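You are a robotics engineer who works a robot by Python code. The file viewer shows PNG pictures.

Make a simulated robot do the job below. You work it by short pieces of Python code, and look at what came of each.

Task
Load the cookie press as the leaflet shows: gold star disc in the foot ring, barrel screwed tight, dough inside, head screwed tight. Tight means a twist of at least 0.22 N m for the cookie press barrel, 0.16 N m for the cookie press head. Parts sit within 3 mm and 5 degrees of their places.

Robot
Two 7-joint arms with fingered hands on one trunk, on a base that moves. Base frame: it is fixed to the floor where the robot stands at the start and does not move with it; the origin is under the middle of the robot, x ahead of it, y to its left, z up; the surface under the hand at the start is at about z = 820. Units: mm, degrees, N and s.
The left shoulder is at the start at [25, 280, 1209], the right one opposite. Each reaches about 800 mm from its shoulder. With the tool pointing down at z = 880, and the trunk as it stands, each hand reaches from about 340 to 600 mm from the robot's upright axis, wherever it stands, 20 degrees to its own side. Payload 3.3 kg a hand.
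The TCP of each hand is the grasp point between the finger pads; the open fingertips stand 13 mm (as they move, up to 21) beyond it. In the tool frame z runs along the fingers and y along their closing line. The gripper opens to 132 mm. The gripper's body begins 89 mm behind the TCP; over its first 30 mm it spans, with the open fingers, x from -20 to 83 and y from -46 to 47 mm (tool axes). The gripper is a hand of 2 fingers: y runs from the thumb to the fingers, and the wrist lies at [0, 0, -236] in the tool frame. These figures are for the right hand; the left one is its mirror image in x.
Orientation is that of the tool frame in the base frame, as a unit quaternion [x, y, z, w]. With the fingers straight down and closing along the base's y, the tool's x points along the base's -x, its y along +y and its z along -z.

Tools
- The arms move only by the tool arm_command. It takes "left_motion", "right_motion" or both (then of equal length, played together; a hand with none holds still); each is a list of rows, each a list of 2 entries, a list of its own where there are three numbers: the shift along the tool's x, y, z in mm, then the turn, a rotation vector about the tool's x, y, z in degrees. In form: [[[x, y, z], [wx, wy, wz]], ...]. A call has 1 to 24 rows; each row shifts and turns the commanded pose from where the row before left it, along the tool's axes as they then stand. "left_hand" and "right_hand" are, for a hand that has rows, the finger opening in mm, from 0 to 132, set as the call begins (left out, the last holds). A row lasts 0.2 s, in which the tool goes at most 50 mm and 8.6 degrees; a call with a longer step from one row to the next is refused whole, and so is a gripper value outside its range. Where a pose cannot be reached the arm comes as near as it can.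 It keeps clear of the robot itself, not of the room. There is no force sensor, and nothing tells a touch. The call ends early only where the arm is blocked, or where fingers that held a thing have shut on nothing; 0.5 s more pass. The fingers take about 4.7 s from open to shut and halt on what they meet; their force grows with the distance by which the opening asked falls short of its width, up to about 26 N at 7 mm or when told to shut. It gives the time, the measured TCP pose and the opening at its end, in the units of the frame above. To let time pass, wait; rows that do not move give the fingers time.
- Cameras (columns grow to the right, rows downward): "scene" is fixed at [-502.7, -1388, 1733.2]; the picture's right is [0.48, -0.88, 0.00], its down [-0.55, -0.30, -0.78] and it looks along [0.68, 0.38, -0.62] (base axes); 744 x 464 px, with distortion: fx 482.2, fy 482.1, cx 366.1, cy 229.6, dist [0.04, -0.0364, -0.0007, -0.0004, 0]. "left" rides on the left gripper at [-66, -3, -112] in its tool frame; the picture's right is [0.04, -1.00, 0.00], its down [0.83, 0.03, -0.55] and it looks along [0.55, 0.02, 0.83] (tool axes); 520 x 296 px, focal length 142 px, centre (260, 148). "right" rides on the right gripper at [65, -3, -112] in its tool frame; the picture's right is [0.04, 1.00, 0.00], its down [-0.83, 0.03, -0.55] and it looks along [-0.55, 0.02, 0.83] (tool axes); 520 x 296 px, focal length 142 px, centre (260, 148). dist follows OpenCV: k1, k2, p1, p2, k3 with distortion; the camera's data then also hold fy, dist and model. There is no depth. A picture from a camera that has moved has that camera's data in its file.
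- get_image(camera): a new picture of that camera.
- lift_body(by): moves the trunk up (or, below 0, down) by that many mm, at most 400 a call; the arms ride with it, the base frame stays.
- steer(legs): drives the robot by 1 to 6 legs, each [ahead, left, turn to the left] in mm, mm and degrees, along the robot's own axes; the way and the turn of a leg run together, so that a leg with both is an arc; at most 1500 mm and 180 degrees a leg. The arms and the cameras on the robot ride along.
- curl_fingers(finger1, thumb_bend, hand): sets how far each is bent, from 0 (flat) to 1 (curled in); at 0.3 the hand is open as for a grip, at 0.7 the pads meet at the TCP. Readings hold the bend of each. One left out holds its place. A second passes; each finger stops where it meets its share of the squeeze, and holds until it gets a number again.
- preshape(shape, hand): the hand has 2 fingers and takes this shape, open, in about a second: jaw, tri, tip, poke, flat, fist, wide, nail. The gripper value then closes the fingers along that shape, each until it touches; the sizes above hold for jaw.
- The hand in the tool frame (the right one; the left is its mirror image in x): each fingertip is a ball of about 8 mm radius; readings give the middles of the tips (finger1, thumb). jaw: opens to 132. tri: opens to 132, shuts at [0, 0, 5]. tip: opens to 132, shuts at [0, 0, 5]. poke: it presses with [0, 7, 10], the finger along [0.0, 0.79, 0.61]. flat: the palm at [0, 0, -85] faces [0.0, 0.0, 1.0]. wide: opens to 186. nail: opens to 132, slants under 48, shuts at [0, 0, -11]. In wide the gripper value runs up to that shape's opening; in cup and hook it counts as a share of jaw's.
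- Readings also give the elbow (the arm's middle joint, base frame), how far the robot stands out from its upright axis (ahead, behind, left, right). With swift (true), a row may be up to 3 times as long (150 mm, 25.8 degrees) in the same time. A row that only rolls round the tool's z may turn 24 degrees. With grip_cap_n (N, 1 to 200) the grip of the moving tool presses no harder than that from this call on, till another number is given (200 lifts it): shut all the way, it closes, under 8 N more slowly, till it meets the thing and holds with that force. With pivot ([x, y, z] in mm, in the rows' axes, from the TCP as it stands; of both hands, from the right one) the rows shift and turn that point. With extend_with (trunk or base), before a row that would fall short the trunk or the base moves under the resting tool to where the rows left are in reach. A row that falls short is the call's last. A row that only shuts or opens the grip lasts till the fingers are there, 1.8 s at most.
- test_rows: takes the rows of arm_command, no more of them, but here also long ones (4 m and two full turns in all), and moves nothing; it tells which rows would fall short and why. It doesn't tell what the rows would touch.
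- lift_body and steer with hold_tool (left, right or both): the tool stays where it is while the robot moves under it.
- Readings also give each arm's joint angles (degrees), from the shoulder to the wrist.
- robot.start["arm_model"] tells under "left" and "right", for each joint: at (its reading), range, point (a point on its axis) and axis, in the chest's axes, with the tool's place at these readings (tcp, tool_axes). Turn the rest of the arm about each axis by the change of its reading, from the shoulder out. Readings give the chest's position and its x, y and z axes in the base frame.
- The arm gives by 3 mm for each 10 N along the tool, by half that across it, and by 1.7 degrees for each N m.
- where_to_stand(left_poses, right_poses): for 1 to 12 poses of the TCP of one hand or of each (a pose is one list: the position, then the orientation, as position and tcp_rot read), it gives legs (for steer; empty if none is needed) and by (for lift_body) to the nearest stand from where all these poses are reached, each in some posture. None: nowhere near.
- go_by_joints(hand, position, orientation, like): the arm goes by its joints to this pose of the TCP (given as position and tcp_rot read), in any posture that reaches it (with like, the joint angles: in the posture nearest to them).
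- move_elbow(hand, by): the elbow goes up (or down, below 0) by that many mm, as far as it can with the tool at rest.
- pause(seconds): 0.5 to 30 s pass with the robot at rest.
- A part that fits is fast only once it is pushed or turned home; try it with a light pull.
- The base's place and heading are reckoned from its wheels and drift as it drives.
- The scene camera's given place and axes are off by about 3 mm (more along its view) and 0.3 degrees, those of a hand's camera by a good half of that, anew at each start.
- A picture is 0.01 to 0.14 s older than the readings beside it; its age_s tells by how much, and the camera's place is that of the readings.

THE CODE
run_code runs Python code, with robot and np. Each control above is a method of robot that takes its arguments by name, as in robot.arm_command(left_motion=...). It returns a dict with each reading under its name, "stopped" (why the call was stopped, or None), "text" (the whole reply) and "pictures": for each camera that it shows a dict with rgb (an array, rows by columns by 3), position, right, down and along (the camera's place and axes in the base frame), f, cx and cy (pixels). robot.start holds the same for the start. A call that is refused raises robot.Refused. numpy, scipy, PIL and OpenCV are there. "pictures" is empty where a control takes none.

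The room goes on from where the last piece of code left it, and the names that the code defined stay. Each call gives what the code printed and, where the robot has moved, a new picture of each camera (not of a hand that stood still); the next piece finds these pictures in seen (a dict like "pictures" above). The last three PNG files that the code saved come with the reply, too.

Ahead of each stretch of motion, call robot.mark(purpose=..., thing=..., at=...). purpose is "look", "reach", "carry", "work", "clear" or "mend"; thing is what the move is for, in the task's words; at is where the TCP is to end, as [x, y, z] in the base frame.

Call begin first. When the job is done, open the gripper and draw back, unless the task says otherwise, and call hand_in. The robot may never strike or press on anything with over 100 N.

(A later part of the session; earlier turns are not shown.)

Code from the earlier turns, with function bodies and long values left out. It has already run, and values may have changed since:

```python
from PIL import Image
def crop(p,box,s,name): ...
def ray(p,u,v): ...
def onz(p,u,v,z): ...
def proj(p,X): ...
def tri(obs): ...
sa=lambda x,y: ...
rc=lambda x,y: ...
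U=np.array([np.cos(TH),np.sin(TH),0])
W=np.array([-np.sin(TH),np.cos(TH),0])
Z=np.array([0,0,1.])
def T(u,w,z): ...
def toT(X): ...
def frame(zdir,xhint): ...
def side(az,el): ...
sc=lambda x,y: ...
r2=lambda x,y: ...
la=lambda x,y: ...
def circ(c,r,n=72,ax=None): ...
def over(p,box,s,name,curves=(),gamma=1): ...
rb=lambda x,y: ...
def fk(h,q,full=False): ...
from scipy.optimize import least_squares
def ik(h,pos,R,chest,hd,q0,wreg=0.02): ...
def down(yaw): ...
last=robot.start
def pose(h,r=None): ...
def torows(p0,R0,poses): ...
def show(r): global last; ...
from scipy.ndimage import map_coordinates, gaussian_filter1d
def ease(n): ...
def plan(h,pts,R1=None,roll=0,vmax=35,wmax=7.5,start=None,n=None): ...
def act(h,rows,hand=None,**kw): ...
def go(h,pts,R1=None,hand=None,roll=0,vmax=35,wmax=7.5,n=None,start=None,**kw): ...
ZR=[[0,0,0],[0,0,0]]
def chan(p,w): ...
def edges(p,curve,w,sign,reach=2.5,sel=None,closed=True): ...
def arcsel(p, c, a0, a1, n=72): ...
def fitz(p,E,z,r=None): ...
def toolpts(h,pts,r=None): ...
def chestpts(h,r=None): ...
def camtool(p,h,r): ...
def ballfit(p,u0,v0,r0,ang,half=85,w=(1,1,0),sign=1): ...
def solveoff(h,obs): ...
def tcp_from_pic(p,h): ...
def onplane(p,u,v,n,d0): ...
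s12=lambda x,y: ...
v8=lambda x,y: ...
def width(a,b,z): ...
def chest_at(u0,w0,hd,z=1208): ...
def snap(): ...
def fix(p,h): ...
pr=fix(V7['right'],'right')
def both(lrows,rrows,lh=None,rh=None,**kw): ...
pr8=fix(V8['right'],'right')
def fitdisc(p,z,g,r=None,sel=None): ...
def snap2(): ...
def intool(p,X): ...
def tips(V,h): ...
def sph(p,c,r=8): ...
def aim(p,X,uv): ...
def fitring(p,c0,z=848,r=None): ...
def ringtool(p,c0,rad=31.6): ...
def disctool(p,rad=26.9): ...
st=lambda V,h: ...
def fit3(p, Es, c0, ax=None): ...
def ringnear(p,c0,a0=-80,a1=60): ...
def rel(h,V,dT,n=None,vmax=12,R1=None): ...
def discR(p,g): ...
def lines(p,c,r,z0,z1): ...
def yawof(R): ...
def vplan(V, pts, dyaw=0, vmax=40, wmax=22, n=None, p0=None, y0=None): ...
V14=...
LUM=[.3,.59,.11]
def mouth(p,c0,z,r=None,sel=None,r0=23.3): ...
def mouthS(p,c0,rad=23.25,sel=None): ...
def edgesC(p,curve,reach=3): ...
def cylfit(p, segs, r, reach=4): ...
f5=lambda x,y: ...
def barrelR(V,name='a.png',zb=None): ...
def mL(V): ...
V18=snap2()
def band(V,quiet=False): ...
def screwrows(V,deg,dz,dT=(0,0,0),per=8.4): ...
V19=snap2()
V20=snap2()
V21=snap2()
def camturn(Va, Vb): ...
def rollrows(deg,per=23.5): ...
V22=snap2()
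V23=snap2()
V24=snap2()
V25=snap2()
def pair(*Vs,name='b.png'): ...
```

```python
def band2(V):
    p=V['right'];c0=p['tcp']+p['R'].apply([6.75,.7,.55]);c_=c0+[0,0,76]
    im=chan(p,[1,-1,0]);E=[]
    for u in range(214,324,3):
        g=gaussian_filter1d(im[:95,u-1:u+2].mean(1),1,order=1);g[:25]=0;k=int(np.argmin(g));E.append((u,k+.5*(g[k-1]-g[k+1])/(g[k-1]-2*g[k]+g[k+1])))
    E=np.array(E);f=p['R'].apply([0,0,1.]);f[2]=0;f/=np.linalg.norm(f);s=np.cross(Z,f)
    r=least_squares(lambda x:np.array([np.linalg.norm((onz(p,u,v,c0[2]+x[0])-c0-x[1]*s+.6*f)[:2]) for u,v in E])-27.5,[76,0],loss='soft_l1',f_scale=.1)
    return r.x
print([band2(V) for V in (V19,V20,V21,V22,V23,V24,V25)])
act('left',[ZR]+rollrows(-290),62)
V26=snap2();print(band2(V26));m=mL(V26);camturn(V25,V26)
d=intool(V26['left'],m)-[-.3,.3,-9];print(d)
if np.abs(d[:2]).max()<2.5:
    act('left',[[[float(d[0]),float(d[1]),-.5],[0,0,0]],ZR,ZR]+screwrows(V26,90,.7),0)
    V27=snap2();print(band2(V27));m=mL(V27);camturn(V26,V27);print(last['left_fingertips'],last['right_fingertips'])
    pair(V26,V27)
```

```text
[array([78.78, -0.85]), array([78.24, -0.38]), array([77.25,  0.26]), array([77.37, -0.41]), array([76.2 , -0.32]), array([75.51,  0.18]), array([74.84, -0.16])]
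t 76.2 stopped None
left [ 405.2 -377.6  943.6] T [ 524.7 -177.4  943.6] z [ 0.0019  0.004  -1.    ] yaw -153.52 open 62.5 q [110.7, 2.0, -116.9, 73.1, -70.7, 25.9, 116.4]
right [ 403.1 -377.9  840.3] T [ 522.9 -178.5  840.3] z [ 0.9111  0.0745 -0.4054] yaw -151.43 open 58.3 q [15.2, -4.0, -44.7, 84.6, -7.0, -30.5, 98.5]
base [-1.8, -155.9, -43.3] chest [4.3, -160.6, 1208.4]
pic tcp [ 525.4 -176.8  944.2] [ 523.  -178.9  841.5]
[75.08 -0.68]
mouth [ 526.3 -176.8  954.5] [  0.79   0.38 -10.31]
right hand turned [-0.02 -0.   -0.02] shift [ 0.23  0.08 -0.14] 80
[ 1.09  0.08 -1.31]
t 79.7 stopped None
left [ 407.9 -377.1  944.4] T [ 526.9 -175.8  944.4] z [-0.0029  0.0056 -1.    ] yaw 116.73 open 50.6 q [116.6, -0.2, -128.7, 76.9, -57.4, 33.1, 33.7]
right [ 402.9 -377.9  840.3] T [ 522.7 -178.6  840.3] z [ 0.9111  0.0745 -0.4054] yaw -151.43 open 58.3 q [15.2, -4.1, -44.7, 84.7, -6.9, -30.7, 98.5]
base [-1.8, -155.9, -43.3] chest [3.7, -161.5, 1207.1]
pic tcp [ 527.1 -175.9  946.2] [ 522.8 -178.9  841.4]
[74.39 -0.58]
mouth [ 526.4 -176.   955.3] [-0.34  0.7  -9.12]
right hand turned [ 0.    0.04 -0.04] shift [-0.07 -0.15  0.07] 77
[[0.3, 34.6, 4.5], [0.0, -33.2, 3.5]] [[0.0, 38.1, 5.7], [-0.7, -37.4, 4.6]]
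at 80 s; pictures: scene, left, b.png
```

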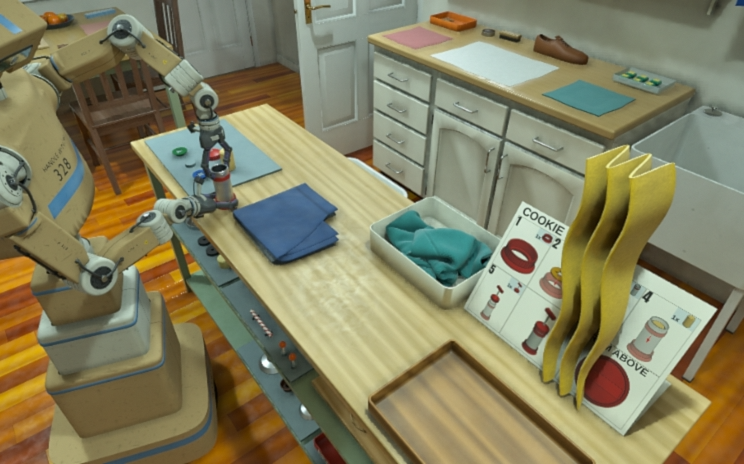

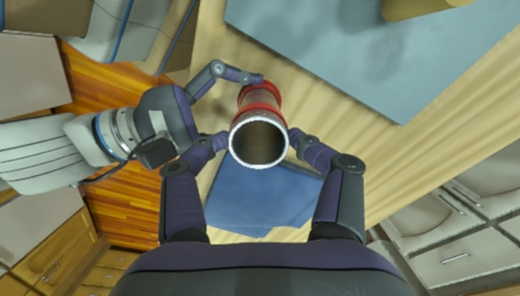

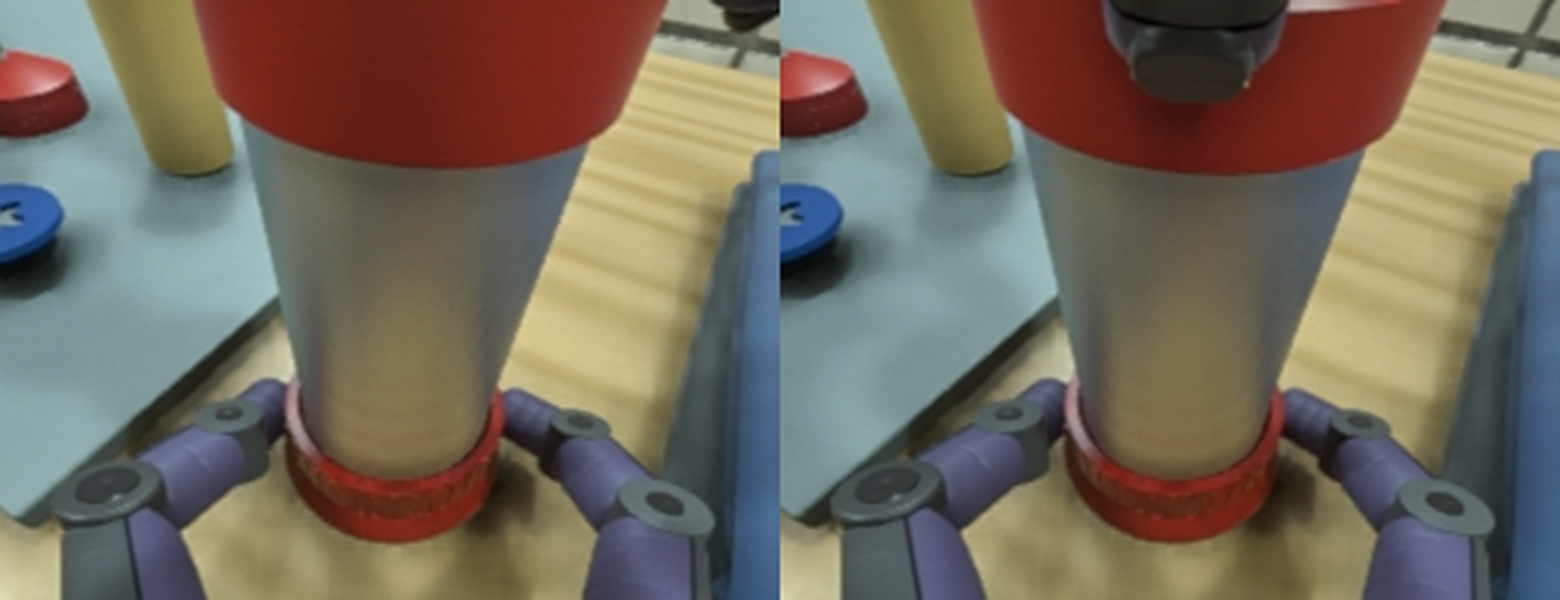

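```python
both([ZR]+screwrows(V27,80,.4),[],0,0,grip_cap_n=12)
V28=snap2();print(band2(V28));m=mL(V28);camturn(V27,V28);print(last['left_fingertips'],last['right_fingertips'],last['left_bend'],last['right_bend'])
barrelR(V28,None)
pair(V27,V28)
```

```text
t 82.6 stopped None
left [ 410.7 -376.8  947.3] T [ 529.4 -174.4  947.3] z [ 0.0062 -0.0013 -1.    ] yaw 36.93 open 43.9 q [117.5, -0.2, -130.0, 77.6, -55.7, 33.4, -45.3]
right [ 401.4 -378.9  842.9] T [ 521.8 -180.1  842.9] z [ 0.9147  0.0702 -0.3979] yaw -151.31 open 58.2 q [14.9, -3.9, -44.8, 85.1, -6.3, -30.3, 98.2]
base [-1.8, -155.9, -43.3] chest [1.9, -160.1, 1207.9]
pic tcp [ 528.2 -173.7  948.9] [ 522.  -180.1  843.2]
[66.12 -2.21]
mouth [ 530.3 -173.5  956. ] [-1.85 -1.09 -7.07]
right hand turned [-0.04 -0.68 -0.3 ] shift [-1.41 -0.62  1.83] 75
[[0.2, 26.4, 4.2], [0.4, -28.8, 2.6]] [[-0.6, 36.7, 4.3], [0.1, -37.0, 4.0]] [0.59, 0.56] [0.52, 0.52]
ring [ 524.8 -179.8  849.2] in tool [ 6.49  1.1  -0.07] barrel-ring [-5.9 -4.2  0. ] tilt [2.58 2.62]
at 83 s; pictures: scene, left, b.png
```

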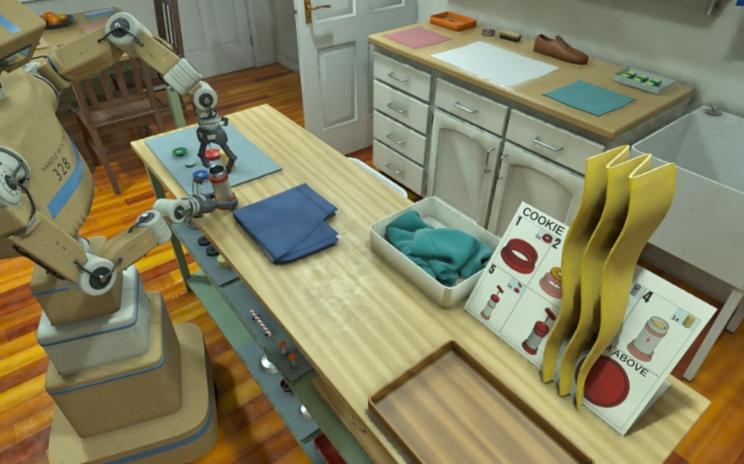

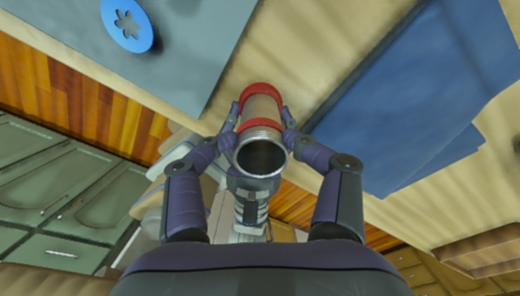

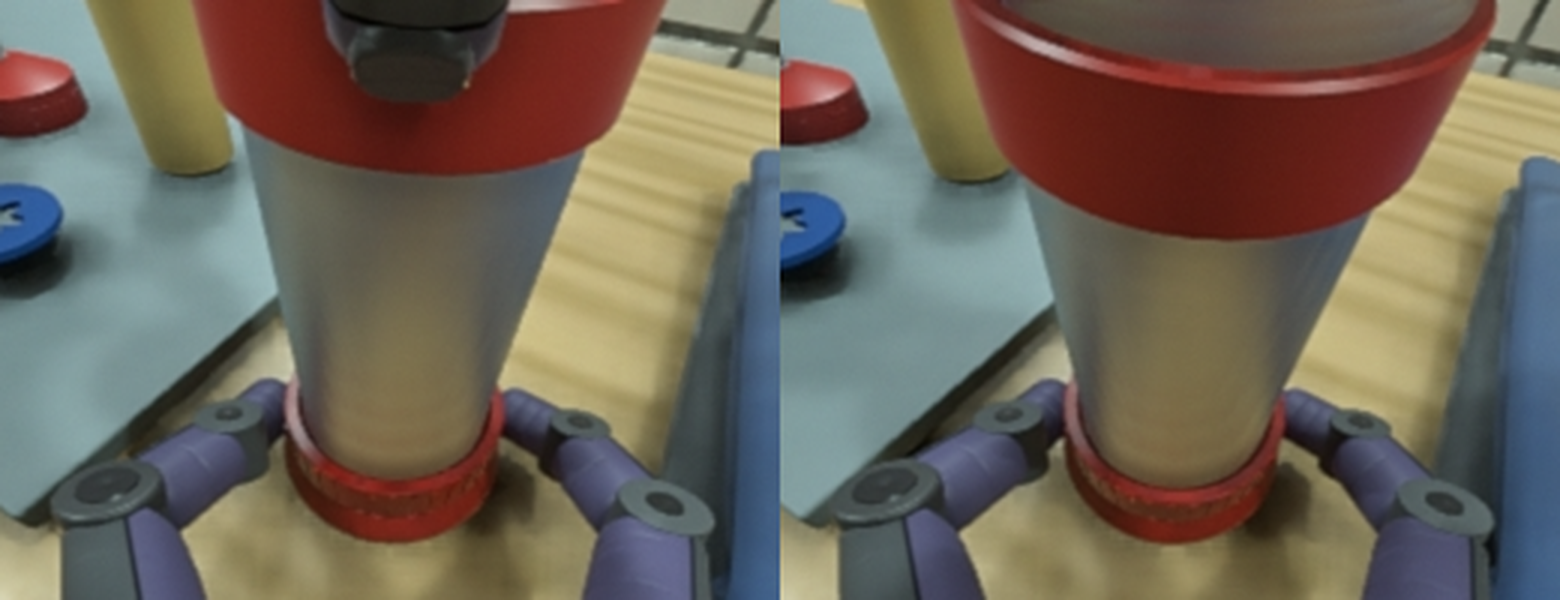

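```python
V29=snap2()
crop(V29['scene'],(180,120,270,220),10,'c.png');crop(V29['left'],(200,60,320,200),8,'a.png');crop(V29['right'],(130,0,390,200),5,'b.png')
for V in (V28,V29):
    p=V['right'];f3=lambda x,y:np.array([130+(x-780)/3-.5,y/3-.5])
    at,ax=cylfit(p,[(f3(1028,205),f3(1068,360)),(f3(1362,230),f3(1290,375))],26.3,5)
    print('tilt deg',np.degrees([ax@U,ax@W]),toT(at(848)),toT(at(942)))
```

```text
pic tcp [ 528.2 -173.7  948.9] [ 522.  -180.1  843.2]
tilt deg [-5.14 -3.57] [ 524.6 -179.7  848. ] [ 516.2 -185.6  942. ]
tilt deg [-4.98 -3.55] [ 524.5 -179.7  848. ] [ 516.3 -185.6  942. ]
at 83 s; pictures: c.png, a.png, b.png
```

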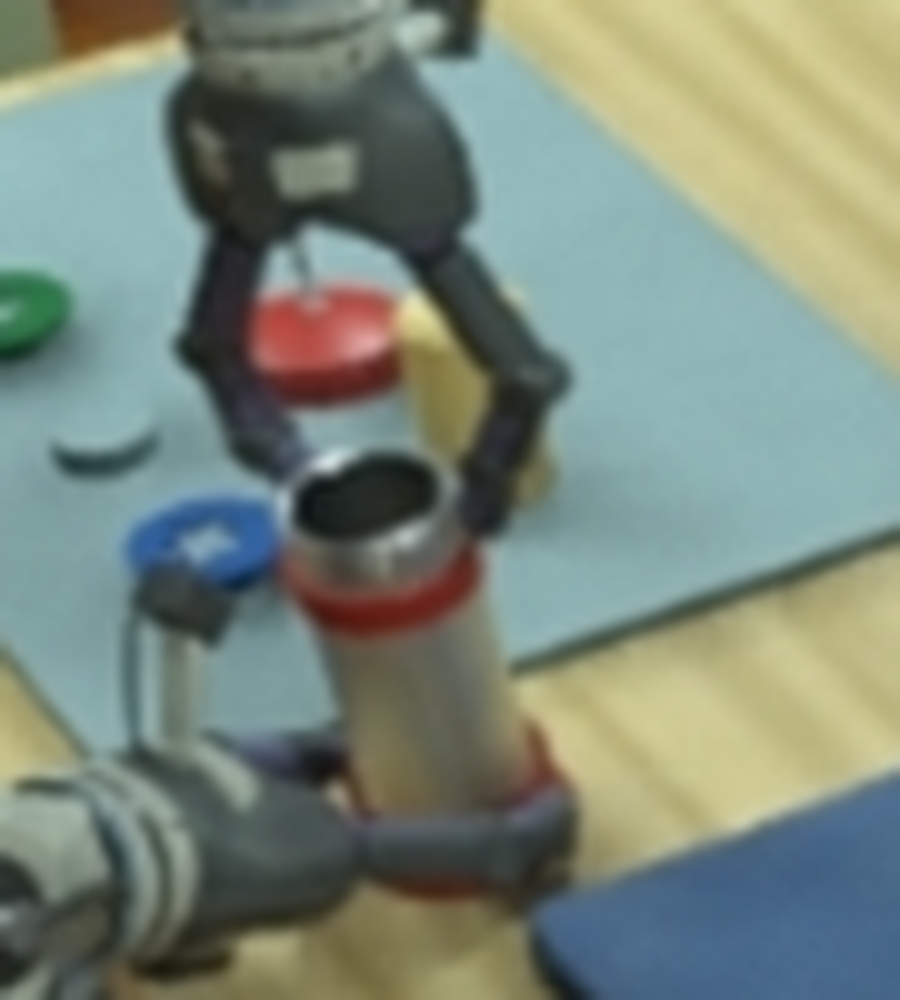

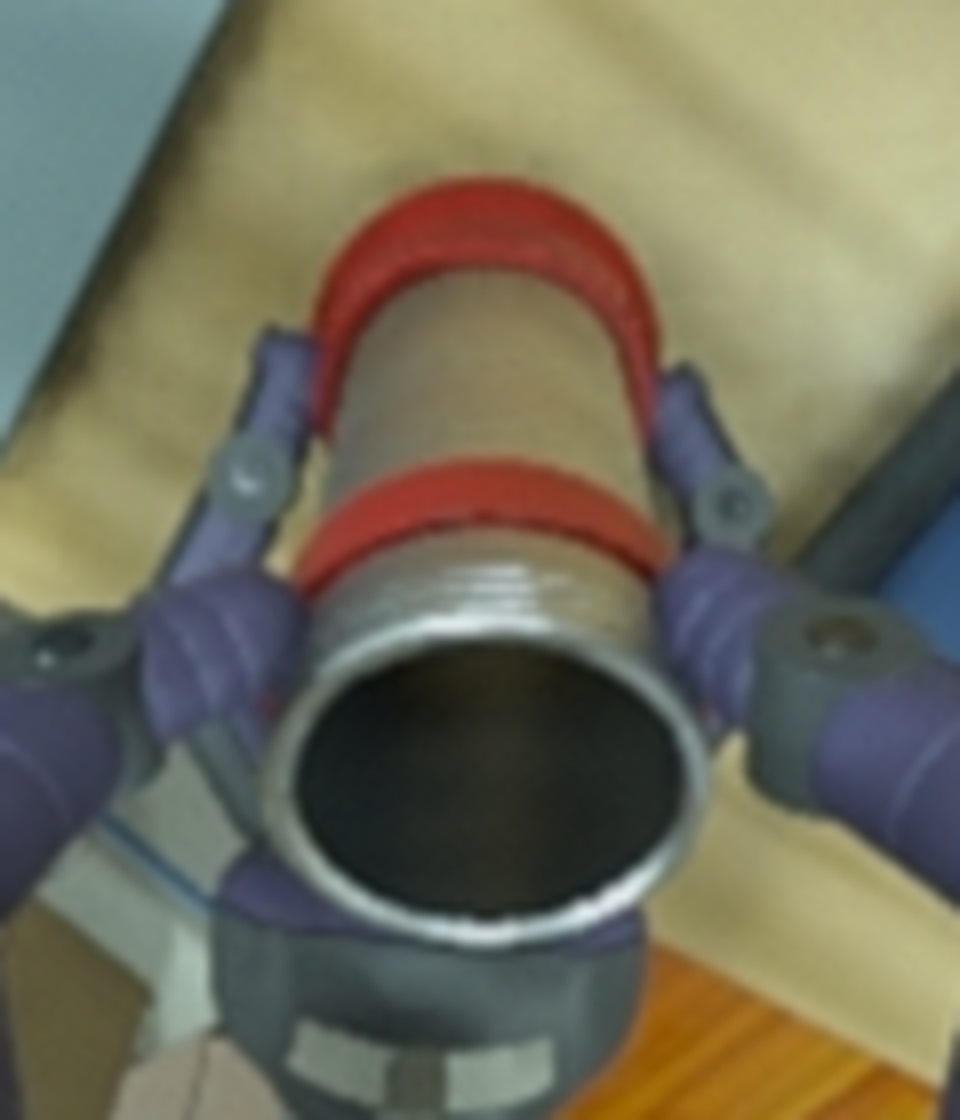

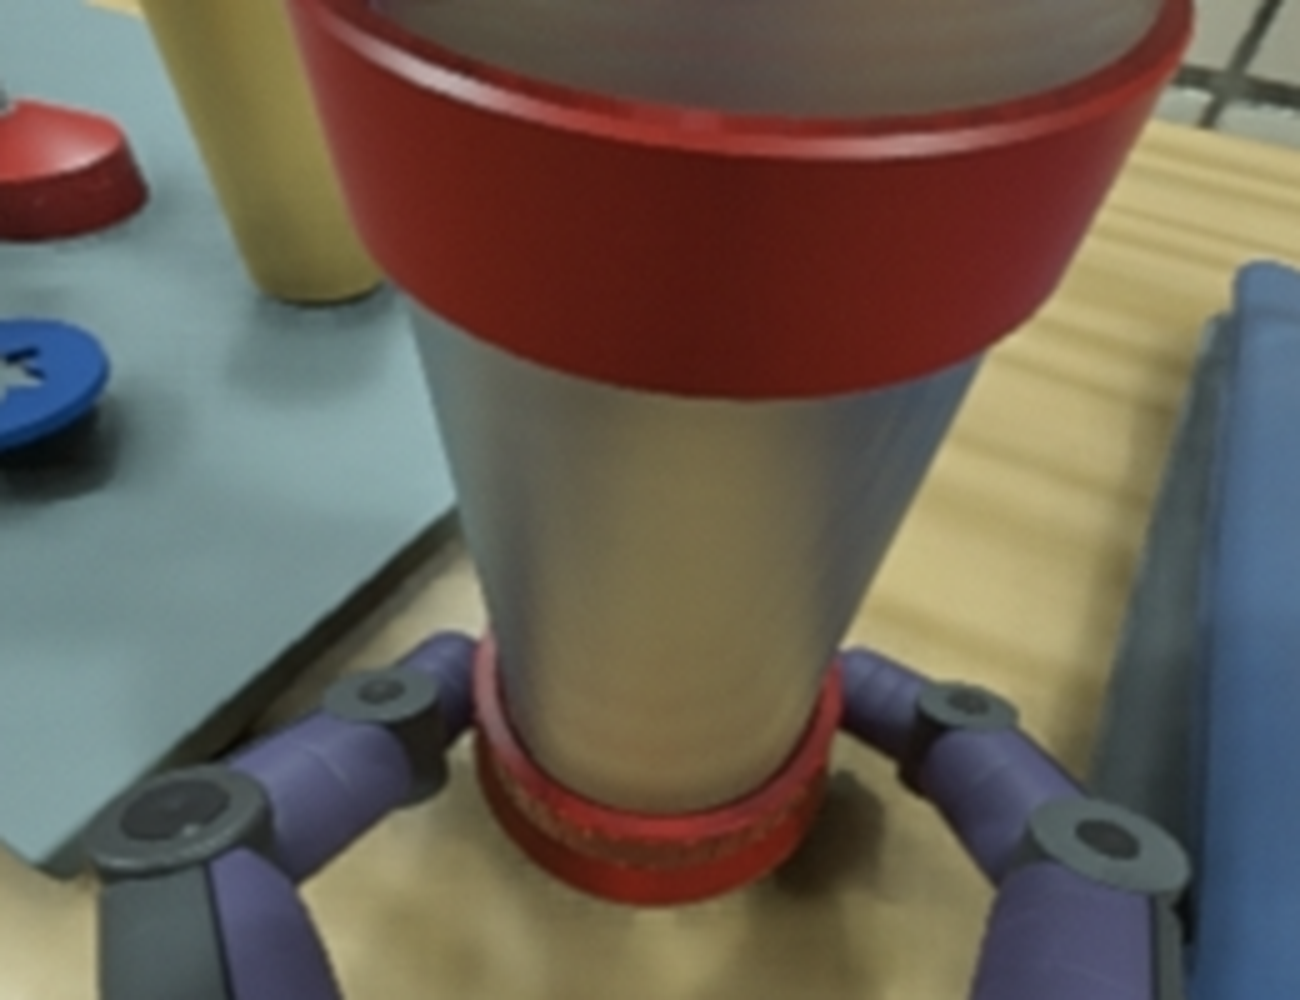

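```python
robot.mark(purpose='mend',thing='cookie press barrel',at=list(T(526,-176.5,946)))
act('left',[ZR,ZR],63)
V30=snap2();print(band2(V30));m=mL(V30);camturn(V27,V30);barrelR(V30,None);print(last['right_fingertips'])
d=intool(V30['left'],m)
if np.abs(d[:2]).max()<2.5 and band2(V30)[0]>72.5:
    act('left',rollrows(-97));V31=snap2();print(band2(V31));m=mL(V31);camturn(V30,V31)
pair(V27,V30)
```

```text
t 84.1 stopped None
left [ 407.9 -377.1  942.3] T [ 526.9 -175.8  942.3] z [ 0.0002 -0.002  -1.    ] yaw 36.70 open 63.8 q [117.2, -0.2, -129.9, 78.0, -55.3, 32.9, -44.9]
right [ 403.9 -378.5  839.6] T [ 523.9 -178.8  839.6] z [ 0.9124  0.0706 -0.4031] yaw -150.71 open 58.6 q [15.2, -4.0, -44.9, 84.4, -6.6, -30.1, 98.1]
base [-1.8, -155.9, -43.3] chest [5.1, -161.0, 1209.2]
pic tcp [ 527.  -176.2  943.4] [ 524.  -179.9  840.7]
[74.03 -0.39]
mouth [ 528.5 -176.7  953.1] [-0.87 -1.32 -9.7 ]
right hand turned [-0.31 -0.23  0.03] shift [ 0.46 -0.1   0.  ] 75
ring [ 527.3 -179.5  846.7] in tool [6.72 1.3  0.46] barrel-ring [0.4 0.9 0. ] tilt [-0.42 -0.7 ]
[[-0.6, 36.7, 4.3], [0.1, -37.0, 4.0]]
t 85.7 stopped None
left [ 408.2 -377.3  942.3] T [ 527.3 -175.9  942.3] z [-0.0016  0.0012 -1.    ] yaw 133.68 open 63.1 q [109.8, 2.6, -115.7, 72.4, -71.8, 24.9, 42.4]
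right [ 403.8 -378.4  839.6] T [ 523.7 -178.7  839.6] z [ 0.9121  0.0744 -0.4031] yaw -150.39 open 58.6 q [15.2, -4.0, -44.9, 84.4, -6.6, -30.1, 98.1]
base [-1.8, -155.9, -43.3] chest [5.2, -160.9, 1209.2]
pic tcp [ 528.7 -175.5  944.6] [ 523.9 -179.8  840.7]
[73.98 -0.36]
mouth [ 527.6 -176.   953.9] [-0.4   1.15 -9.3 ]
right hand turned [ 0.01 -0.    0.03] shift [-0.06  0.15 -0.08] 76
at 86 s; pictures: scene, left, b.png
```

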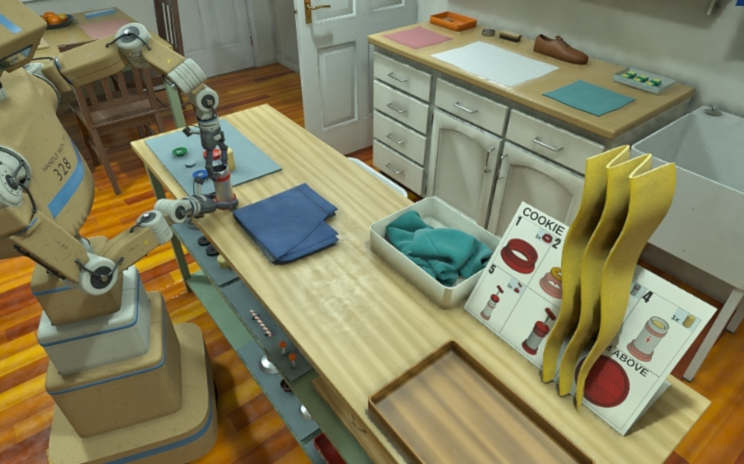

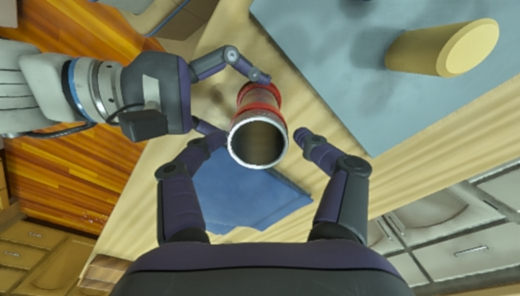

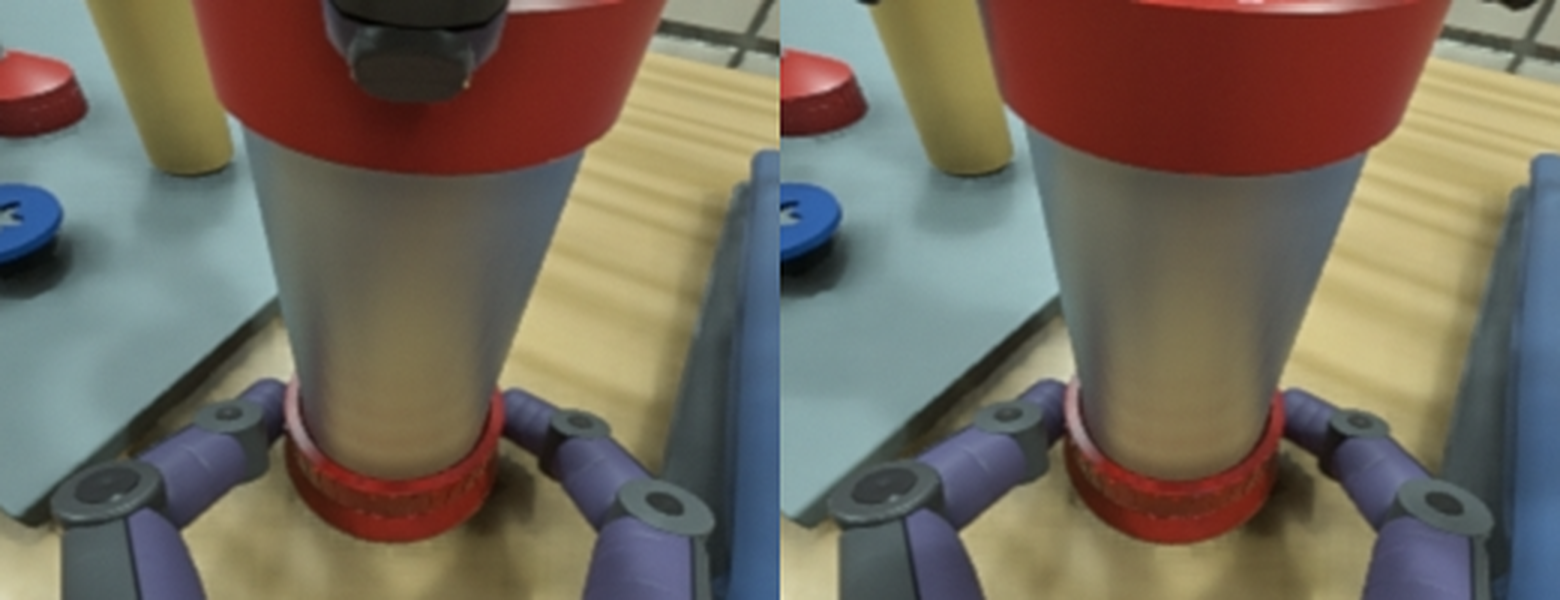

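```python
robot.mark(purpose='work',thing='cookie press barrel',at=list(T(527.5,-176,945)))
act('left',[[[0,.7,-.5],[0,0,0]],ZR,ZR,ZR,ZR],0)
V32=snap2();print(band2(V32));m=mL(V32);camturn(V31,V32);print(last['left_fingertips'],last['right_fingertips'])
if abs(intool(V32['left'],m)[0])<1.5:
    act('left',[[[0,0,0],[0,0,a]] for a in (3,5,5,5,2)])
    V33=snap2();print(band2(V33));m=mL(V33);camturn(V32,V33);print(last['left_fingertips'],last['right_fingertips'])
    pair(V32,V33)
```

```text
t 87.5 stopped None
left [ 406.8 -378.7  945.1] T [ 526.6 -177.7  945.1] z [-0.0016  0.0012 -1.    ] yaw 133.52 open 49.7 q [109.9, 2.5, -115.5, 72.6, -71.9, 25.0, 42.4]
right [ 403.8 -378.4  839.6] T [ 523.7 -178.7  839.6] z [ 0.9122  0.0733 -0.4031] yaw -150.63 open 58.6 q [15.2, -4.0, -44.8, 84.3, -6.7, -30.1, 98.2]
base [-1.8, -155.9, -43.3] chest [5.0, -160.7, 1209.2]
pic tcp [ 527.3 -175.1  945.2] [ 523.8 -179.8  840.7]
[74.02 -0.46]
mouth [ 527.7 -175.2  953. ] [ 0.28 -0.22 -7.82]
right hand turned [-0.01  0.   -0.01] shift [-0.05  0.03 -0.03] 80
[[-0.2, 32.6, 5.2], [-0.7, -33.6, 4.1]] [[-0.6, 36.7, 4.3], [0.1, -37.0, 4.0]]
t 89.0 stopped None
left [ 407.2 -378.6  945.4] T [ 526.9 -177.5  945.4] z [ 0.0028 -0.     -1.    ] yaw 114.06 open 48.5 q [111.6, 2.2, -118.5, 74.1, -68.6, 26.6, 24.9]
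right [ 403.7 -378.8  839.5] T [ 523.8 -179.1  839.5] z [ 0.9119  0.0678 -0.4047] yaw -150.80 open 58.6 q [15.1, -4.1, -44.9, 84.4, -6.2, -30.2, 98.0]
base [-1.8, -155.9, -43.3] chest [5.0, -160.8, 1209.2]
pic tcp [ 526.4 -175.6  945.3] [ 522.5 -178.5  840.5]
[73.92 -0.34]
mouth [ 526.6 -175.6  954.2] [ 0.15 -0.12 -8.94]
right hand turned [ 0.01  0.03 -0.25] shift [ 0.07 -0.44  0.06] 77
[[0.2, 32.4, 5.0], [-0.5, -33.0, 5.3]] [[-0.6, 36.7, 4.3], [0.1, -37.0, 4.0]]
at 89 s; pictures: scene, left, b.png
```

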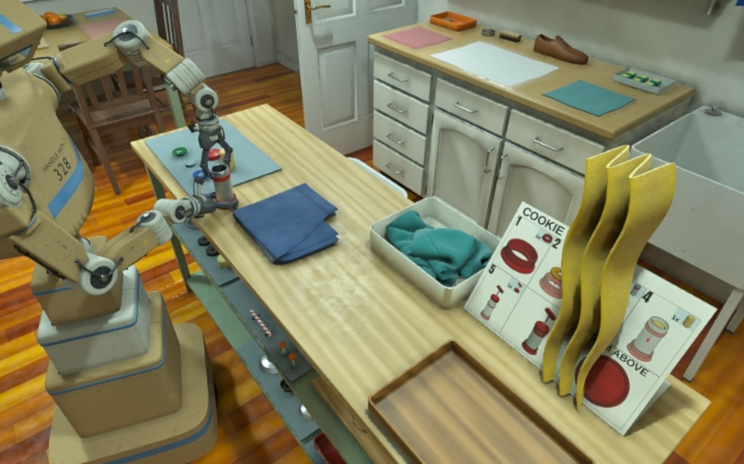

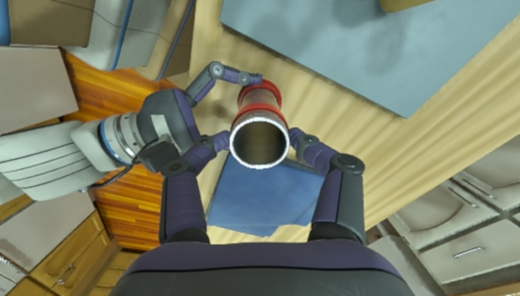

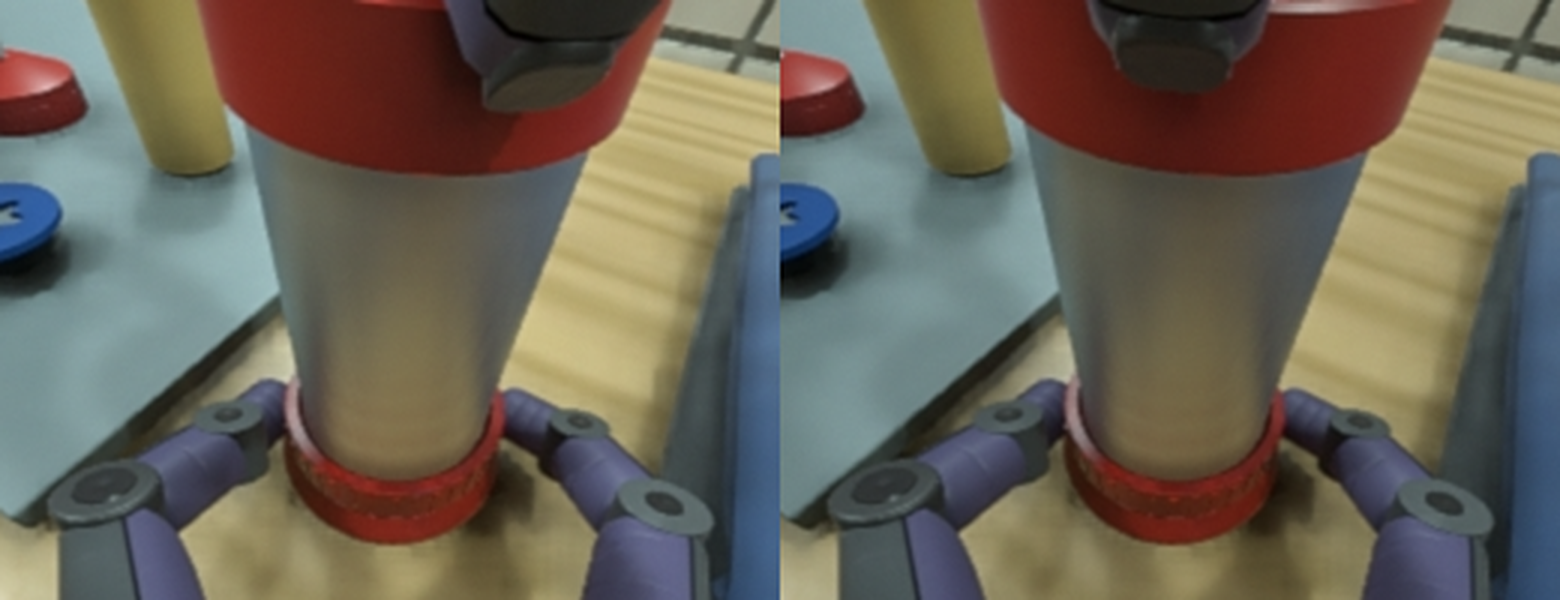

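```python
print([round(yawof(V['left']['R']),2) for V in (V31,V32,V33)])
both([ZR]*5+[[[0,0,0],[0,0,a]] for a in (2,4,4,3,1)],[],0,0,grip_cap_n=20)
V34=snap2();print(band2(V34));m=mL(V34);camturn(V32,V34);print(last['left_fingertips'],last['right_fingertips'],yawof(V34['left']['R']))
barrelR(V34,None);pair(V33,V34)
```

```text
[np.float64(133.81), np.float64(133.53), np.float64(114.06)]
t 91.9 stopped None
left [ 406.8 -378.8  945.4] T [ 526.6 -177.8  945.4] z [-0.0037  0.0047 -1.    ] yaw 100.49 open 47.7 q [113.8, 1.0, -123.0, 75.1, -64.0, 29.9, 13.9]
right [ 403.4 -378.8  839.5] T [ 523.5 -179.2  839.5] z [ 0.9134  0.0569 -0.403 ] yaw -152.15 open 57.6 q [14.7, -4.4, -45.3, 84.7, -4.8, -30.6, 97.5]
base [-1.8, -155.9, -43.3] chest [5.2, -161.0, 1209.1]
pic tcp [ 527.3 -176.6  945.7] [ 522.9 -179.8  840.5]
[73.94  0.17]
mouth [ 527.1 -176.5  954.1] [-0.19  0.26 -8.36]
right hand turned [ 0.15  0.03 -1.09] shift [-0.33 -0.36 -0.38] 77
[[0.2, 32.4, 5.0], [-0.2, -32.2, 3.8]] [[0.2, 35.7, 4.2], [-0.1, -37.7, 4.0]] 100.64304237134908
ring [ 525.6 -179.   846.4] in tool [ 6.51  0.58 -0.01] barrel-ring [0.2 0.6 0. ] tilt [-0.1  -0.38]
at 92 s; pictures: scene, left, b.png
```

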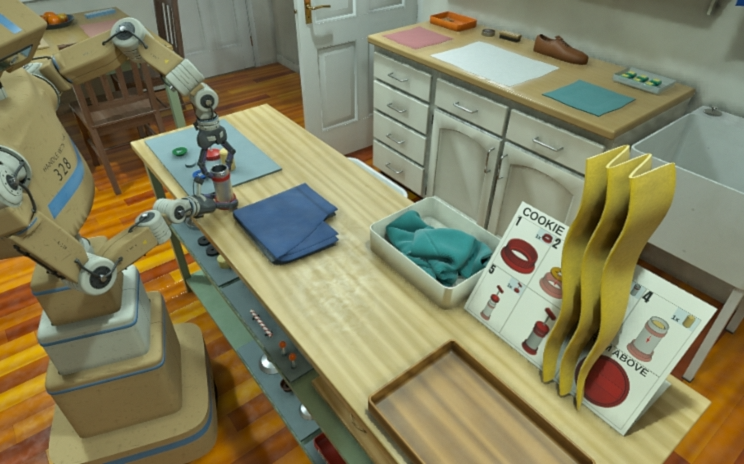

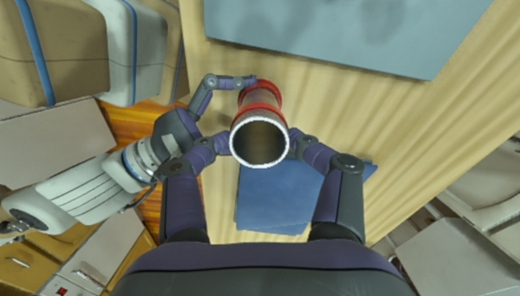

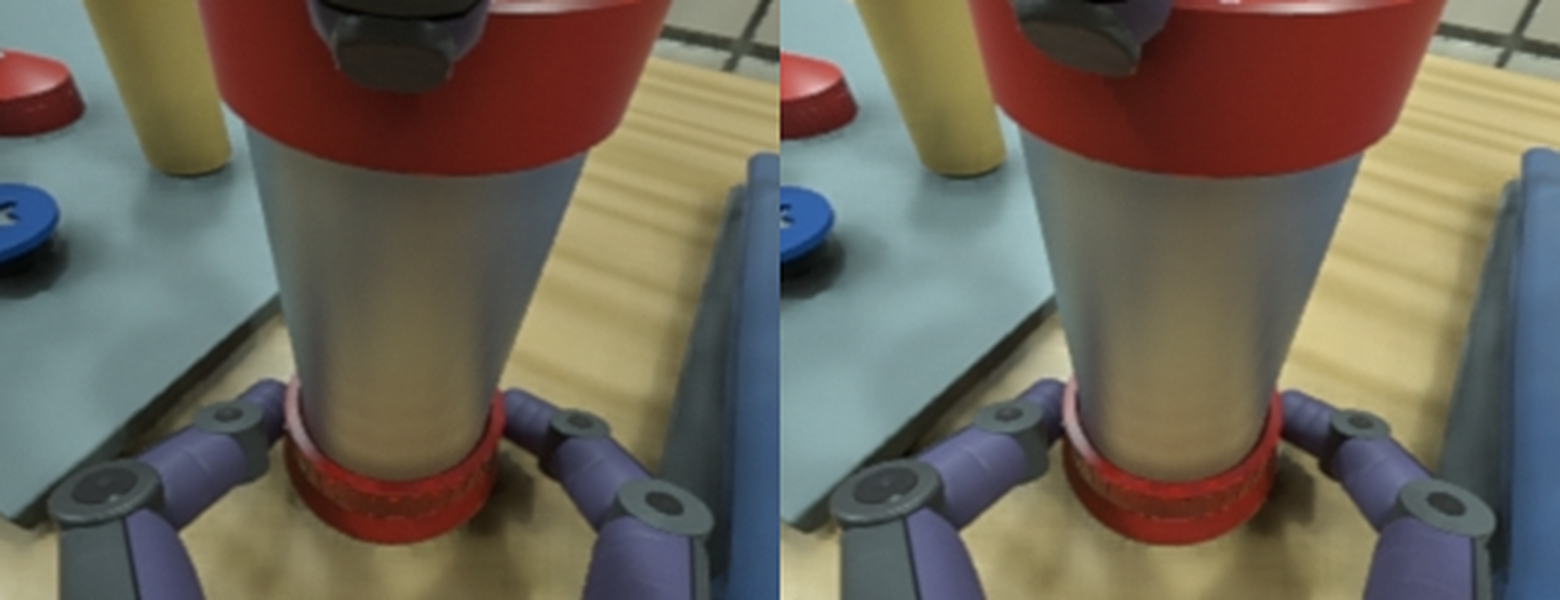

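```python
X_,e=tri([(V31['left'],472,43),(V19['left'],424,120),(V18['left'],240.5,209)]);print('dough top',toT(X_),e)
dg=X_
robot.mark(purpose='clear',thing='cookie press barrel',at=list(T(527,-176,980)))
both([ZR,ZR],[ZR,ZR],64,0,grip_cap_n=5)
V35=snap2();print(band2(V35));camturn(V32,V35);barrelR(V35,None)
p0,R0=st(V35,'left');up=[(p0+[0,0,9],R0),(p0+T(0,1,27),R0)]
lr=torows(p0,R0,up)+plan('left',[T(538,-152,988),T(590,-50,980),dg+[0,0,36]],down(135),vmax=36,start=up[-1])
t=robot.test_rows(left_motion=lr)['text'];print(t)
if t.startswith('every') and abs(dg[2]-908)<10 and last['left_opening']>60:
    robot.mark(purpose='reach',thing='dough',at=list(dg-[0,0,5]))
    act('left',lr);V36=snap2();p=V36['left']
    over(p,(205,70,315,175),10,'a.png',[circ(dg,21)])
```

```text
dough top [628.6  11.5 892.2] [1.9, 1.8, 1.7]
t 93.7 stopped None
left [ 407.1 -378.9  945.4] T [ 527.  -177.8  945.4] z [ 0.0004  0.0028 -1.    ] yaw 99.51 open 64.3 q [113.9, 1.0, -123.3, 75.0, -63.8, 30.1, 12.9]
right [ 403.  -377.8  840.8] T [ 522.8 -178.5  840.8] z [ 0.9115  0.0734 -0.4046] yaw -150.63 open 59.2 q [15.1, -4.1, -44.9, 84.5, -6.5, -30.2, 98.1]
base [-1.8, -155.9, -43.3] chest [5.2, -160.9, 1209.1]
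pic tcp [ 526.6 -177.   945.5] [ 522.7 -177.4  841.2]
[73.76 -0.49]
right hand turned [ 0.05 -0.06  0.02] shift [-0.2   0.47 -0.03] 77
ring [ 526.  -176.8  847.2] in tool [6.74 1.09 0.5 ] barrel-ring [0.3 0.6 0. ] tilt [-0.31 -0.5 ]
every row is in reach
left fingertips at the last pose, as now bent (base frame): [[540.0, -262.0, 922.0], [616.0, -233.0, 924.0]]
at 94 s; pictures: scene, left
```

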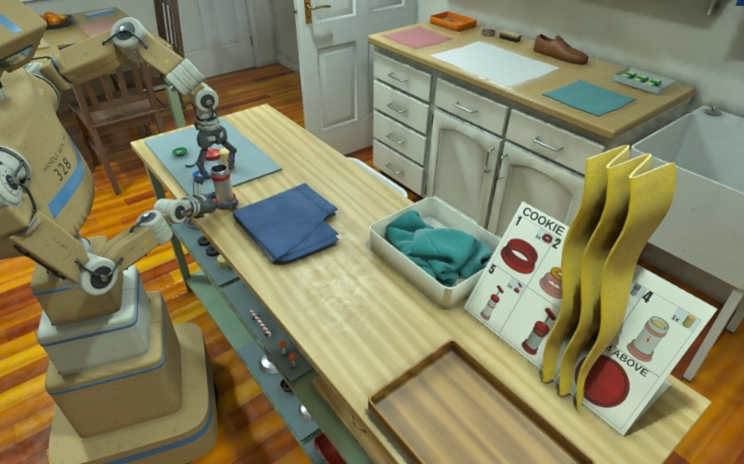

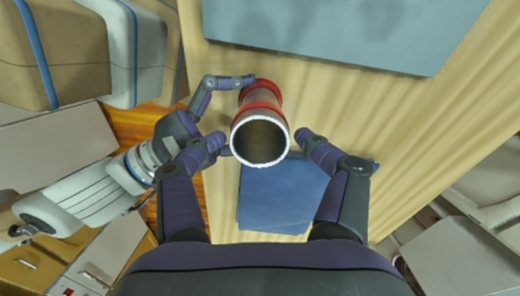

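```python
dg,e=tri([(V31['left'],472,43),(V19['left'],424,120),(V18['left'],240.5,209),(pr,209,25),(pr8,182,8),(V14['left'],208,205)]);print('dough top',toT(dg),e)
lr=torows(p0,R0,up)+plan('left',[T(538,-152,988),T(590,-50,978),np.r_[dg[:2],940]],down(135),vmax=36,start=up[-1])
robot.mark(purpose='reach',thing='dough',at=list(dg-[0,0,5]))
act('left',lr);V36=snap2();p=V36['left']
over(p,(215,75,305,165),12,'a.png',[circ(dg,21)])
crop(V36['right'],(120,0,240,90),9,'b.png')
```

```text
dough top [621.9   1.  902.6] [4.3, 1.4, 3.7, 4.1, 2.2, 0.7]
t 96.7 stopped None
left [ 568.2 -255.3  941.5] T [622.9   1.1 941.5] z [ 0.0072 -0.0001 -1.    ] yaw 134.92 open 64.3 q [112.9, 25.6, -127.3, 72.5, -69.1, 26.0, 19.4]
right [ 403.5 -377.3  840.8] T [ 523.  -177.8  840.8] z [ 0.9115  0.0734 -0.4046] yaw -150.63 open 58.9 q [15.1, -4.0, -44.9, 84.6, -6.6, -30.2, 98.1]
base [-1.8, -155.9, -43.3] chest [4.3, -161.5, 1208.0]
pic tcp [622.3   1.6 942.1] [ 522.  -177.   840.6]
at 97 s; pictures: scene, left, a.png, b.png
```

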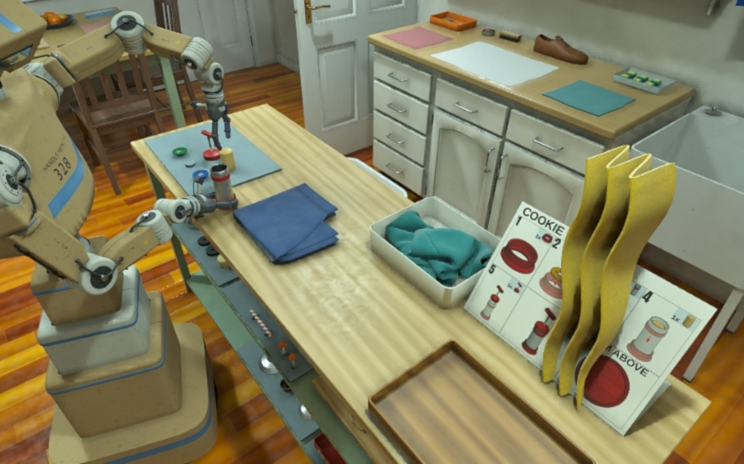

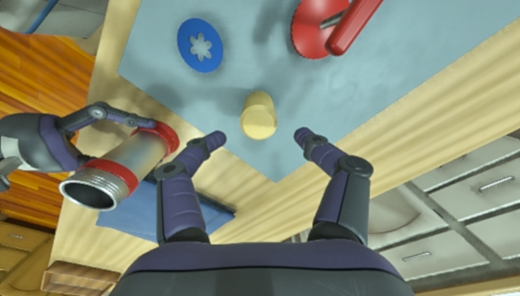

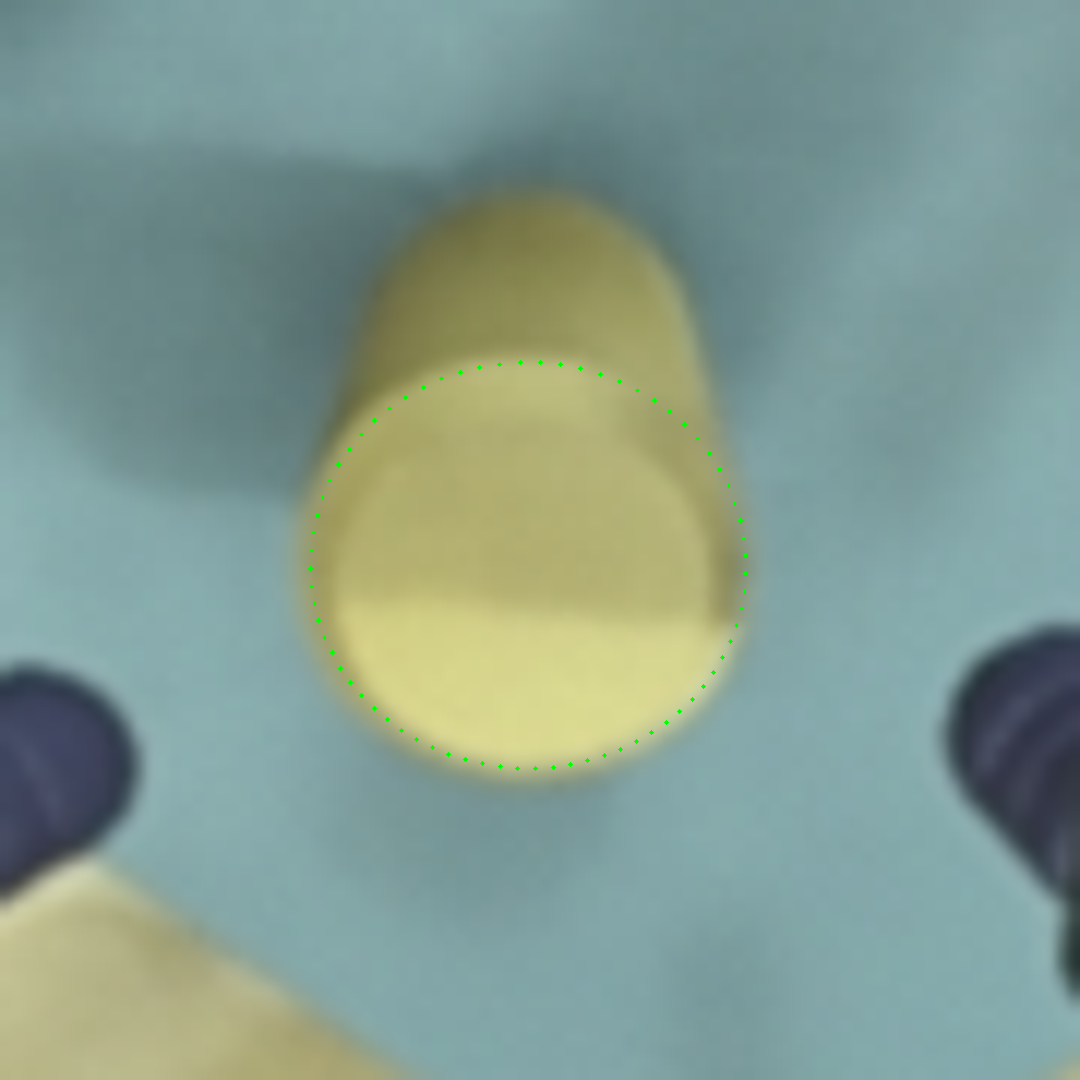

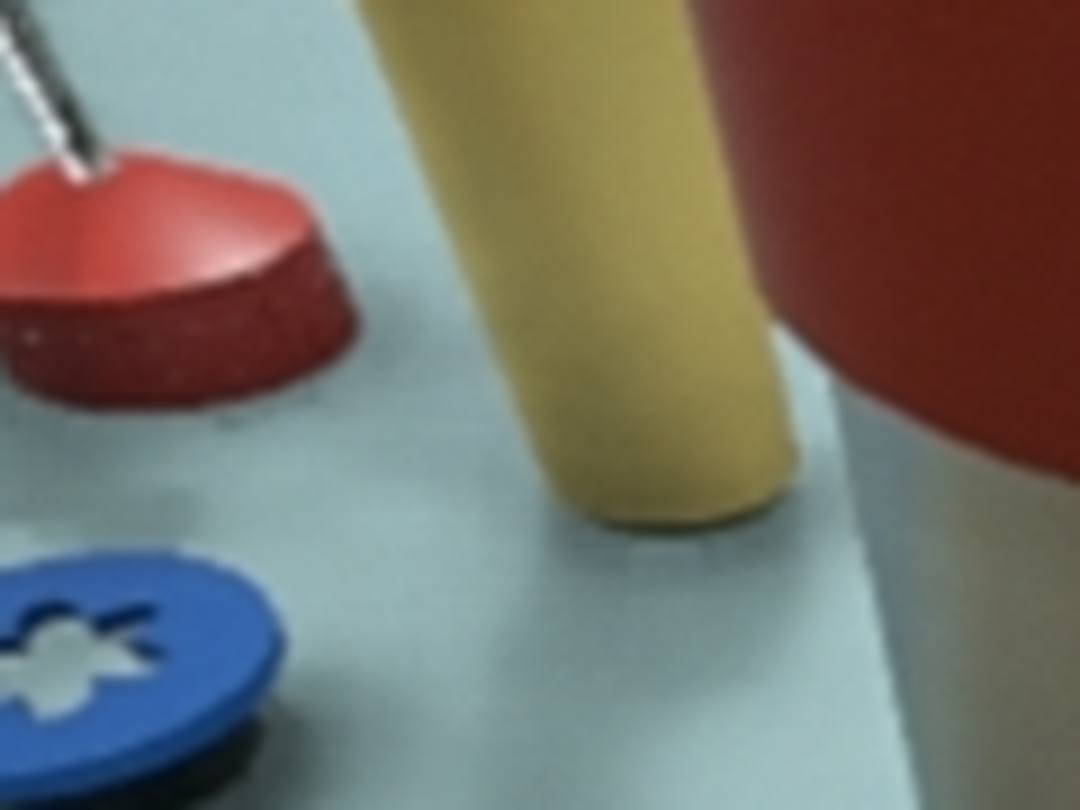

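```python
def doughfit(p,c0,zb,r=None,side_=100):
    for i in range(2):
        Et=np.r_[edges(p,circ(c0,21.7),[-1,0,1],1,2.5,sel=arcsel(p,c0,side_,360-side_)),edges(p,circ(c0,21.5),LUM,-1,1.5,sel=arcsel(p,c0,-45,45))]
        cb=np.r_[c0[:2],zb];Eb=edges(p,circ(cb,21.7),[-1,0,1],1,2.5,sel=arcsel(p,cb,-60,60))
        f=lambda x:np.r_[[np.linalg.norm(onz(p,u,v,x[2])[:2]-x[:2])-(r or x[3]) for u,v in Et],[np.linalg.norm(onz(p,u,v,x[3] if r else zb)[:2]-x[:2])-(r or x[3]) for u,v in Eb]]
        s=least_squares(f,np.r_[c0,zb if r else 21.7],loss='soft_l1',f_scale=.2);c0=s.x[:3]
    return c0,s.x[3],np.median(np.abs(s.fun))
for zb in (828,831,834):
    a=doughfit(V36['left'],dg,zb);print(toT(a[0]),a[1:])
ds,dr,_=doughfit(V36['left'],dg,831)
act('left',plan('left',[ds-[0,0,3]],down(135),n=4,vmax=20,start=st(V36,'left')),54)
V37=snap2();p=V37['left']
for zb in (828,831,834):
    a=doughfit(p,ds,zb);print(toT(a[0]),a[1:],intool(p,a[0]))
a=doughfit(p,ds,831)
over(p,(205,75,315,175),10,'a.png',[circ(a[0],a[1]),circ(np.r_[a[0][:2],831],a[1])])
crop(V37['right'],(120,0,240,90),9,'b.png');crop(V37['scene'],(180,120,270,220),10,'c.png')
```

```text
[623.4  -1.1 897.5] (np.float64(22.590595888579784), np.float64(0.09511027239927294))
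[622.8  -0.4 899.6] (np.float64(22.29139191942244), np.float64(0.08045304671966491))
[622.2   0.2 901.5] (np.float64(22.033017732025073), np.float64(0.0809944238690683))
t 97.9 stopped None
left [ 567.5 -256.5  894.4] T [622.8  -0.2 894.4] z [ 0.0072 -0.0001 -1.    ] yaw 134.92 open 53.5 q [106.5, 25.6, -126.5, 71.1, -65.6, 21.8, 20.0]
right [ 403.5 -377.4  840.8] T [ 523.1 -177.9  840.8] z [ 0.9115  0.0734 -0.4046] yaw -150.63 open 58.9 q [15.1, -4.0, -44.9, 84.7, -6.6, -30.4, 98.1]
base [-1.8, -155.9, -43.3] chest [4.4, -161.6, 1207.5]
pic tcp [621.7  -0.4 894.5] [ 522.  -177.1  840.5]
[622.9  -0.7 897.6] (np.float64(22.510986208743883), np.float64(0.10288744642777203)) [ 1.05 -0.68 -3.11]
[622.1   0.1 899.4] (np.float64(22.15591856768537), np.float64(0.09900011442599244)) [-0.05 -0.71 -4.89]
[621.4   1.  901.2] (np.float64(21.77209257413746), np.float64(0.11901013895618995)) [-1.17 -0.77 -6.75]
at 98 s; pictures: scene, left, a.png, b.png, c.png
```

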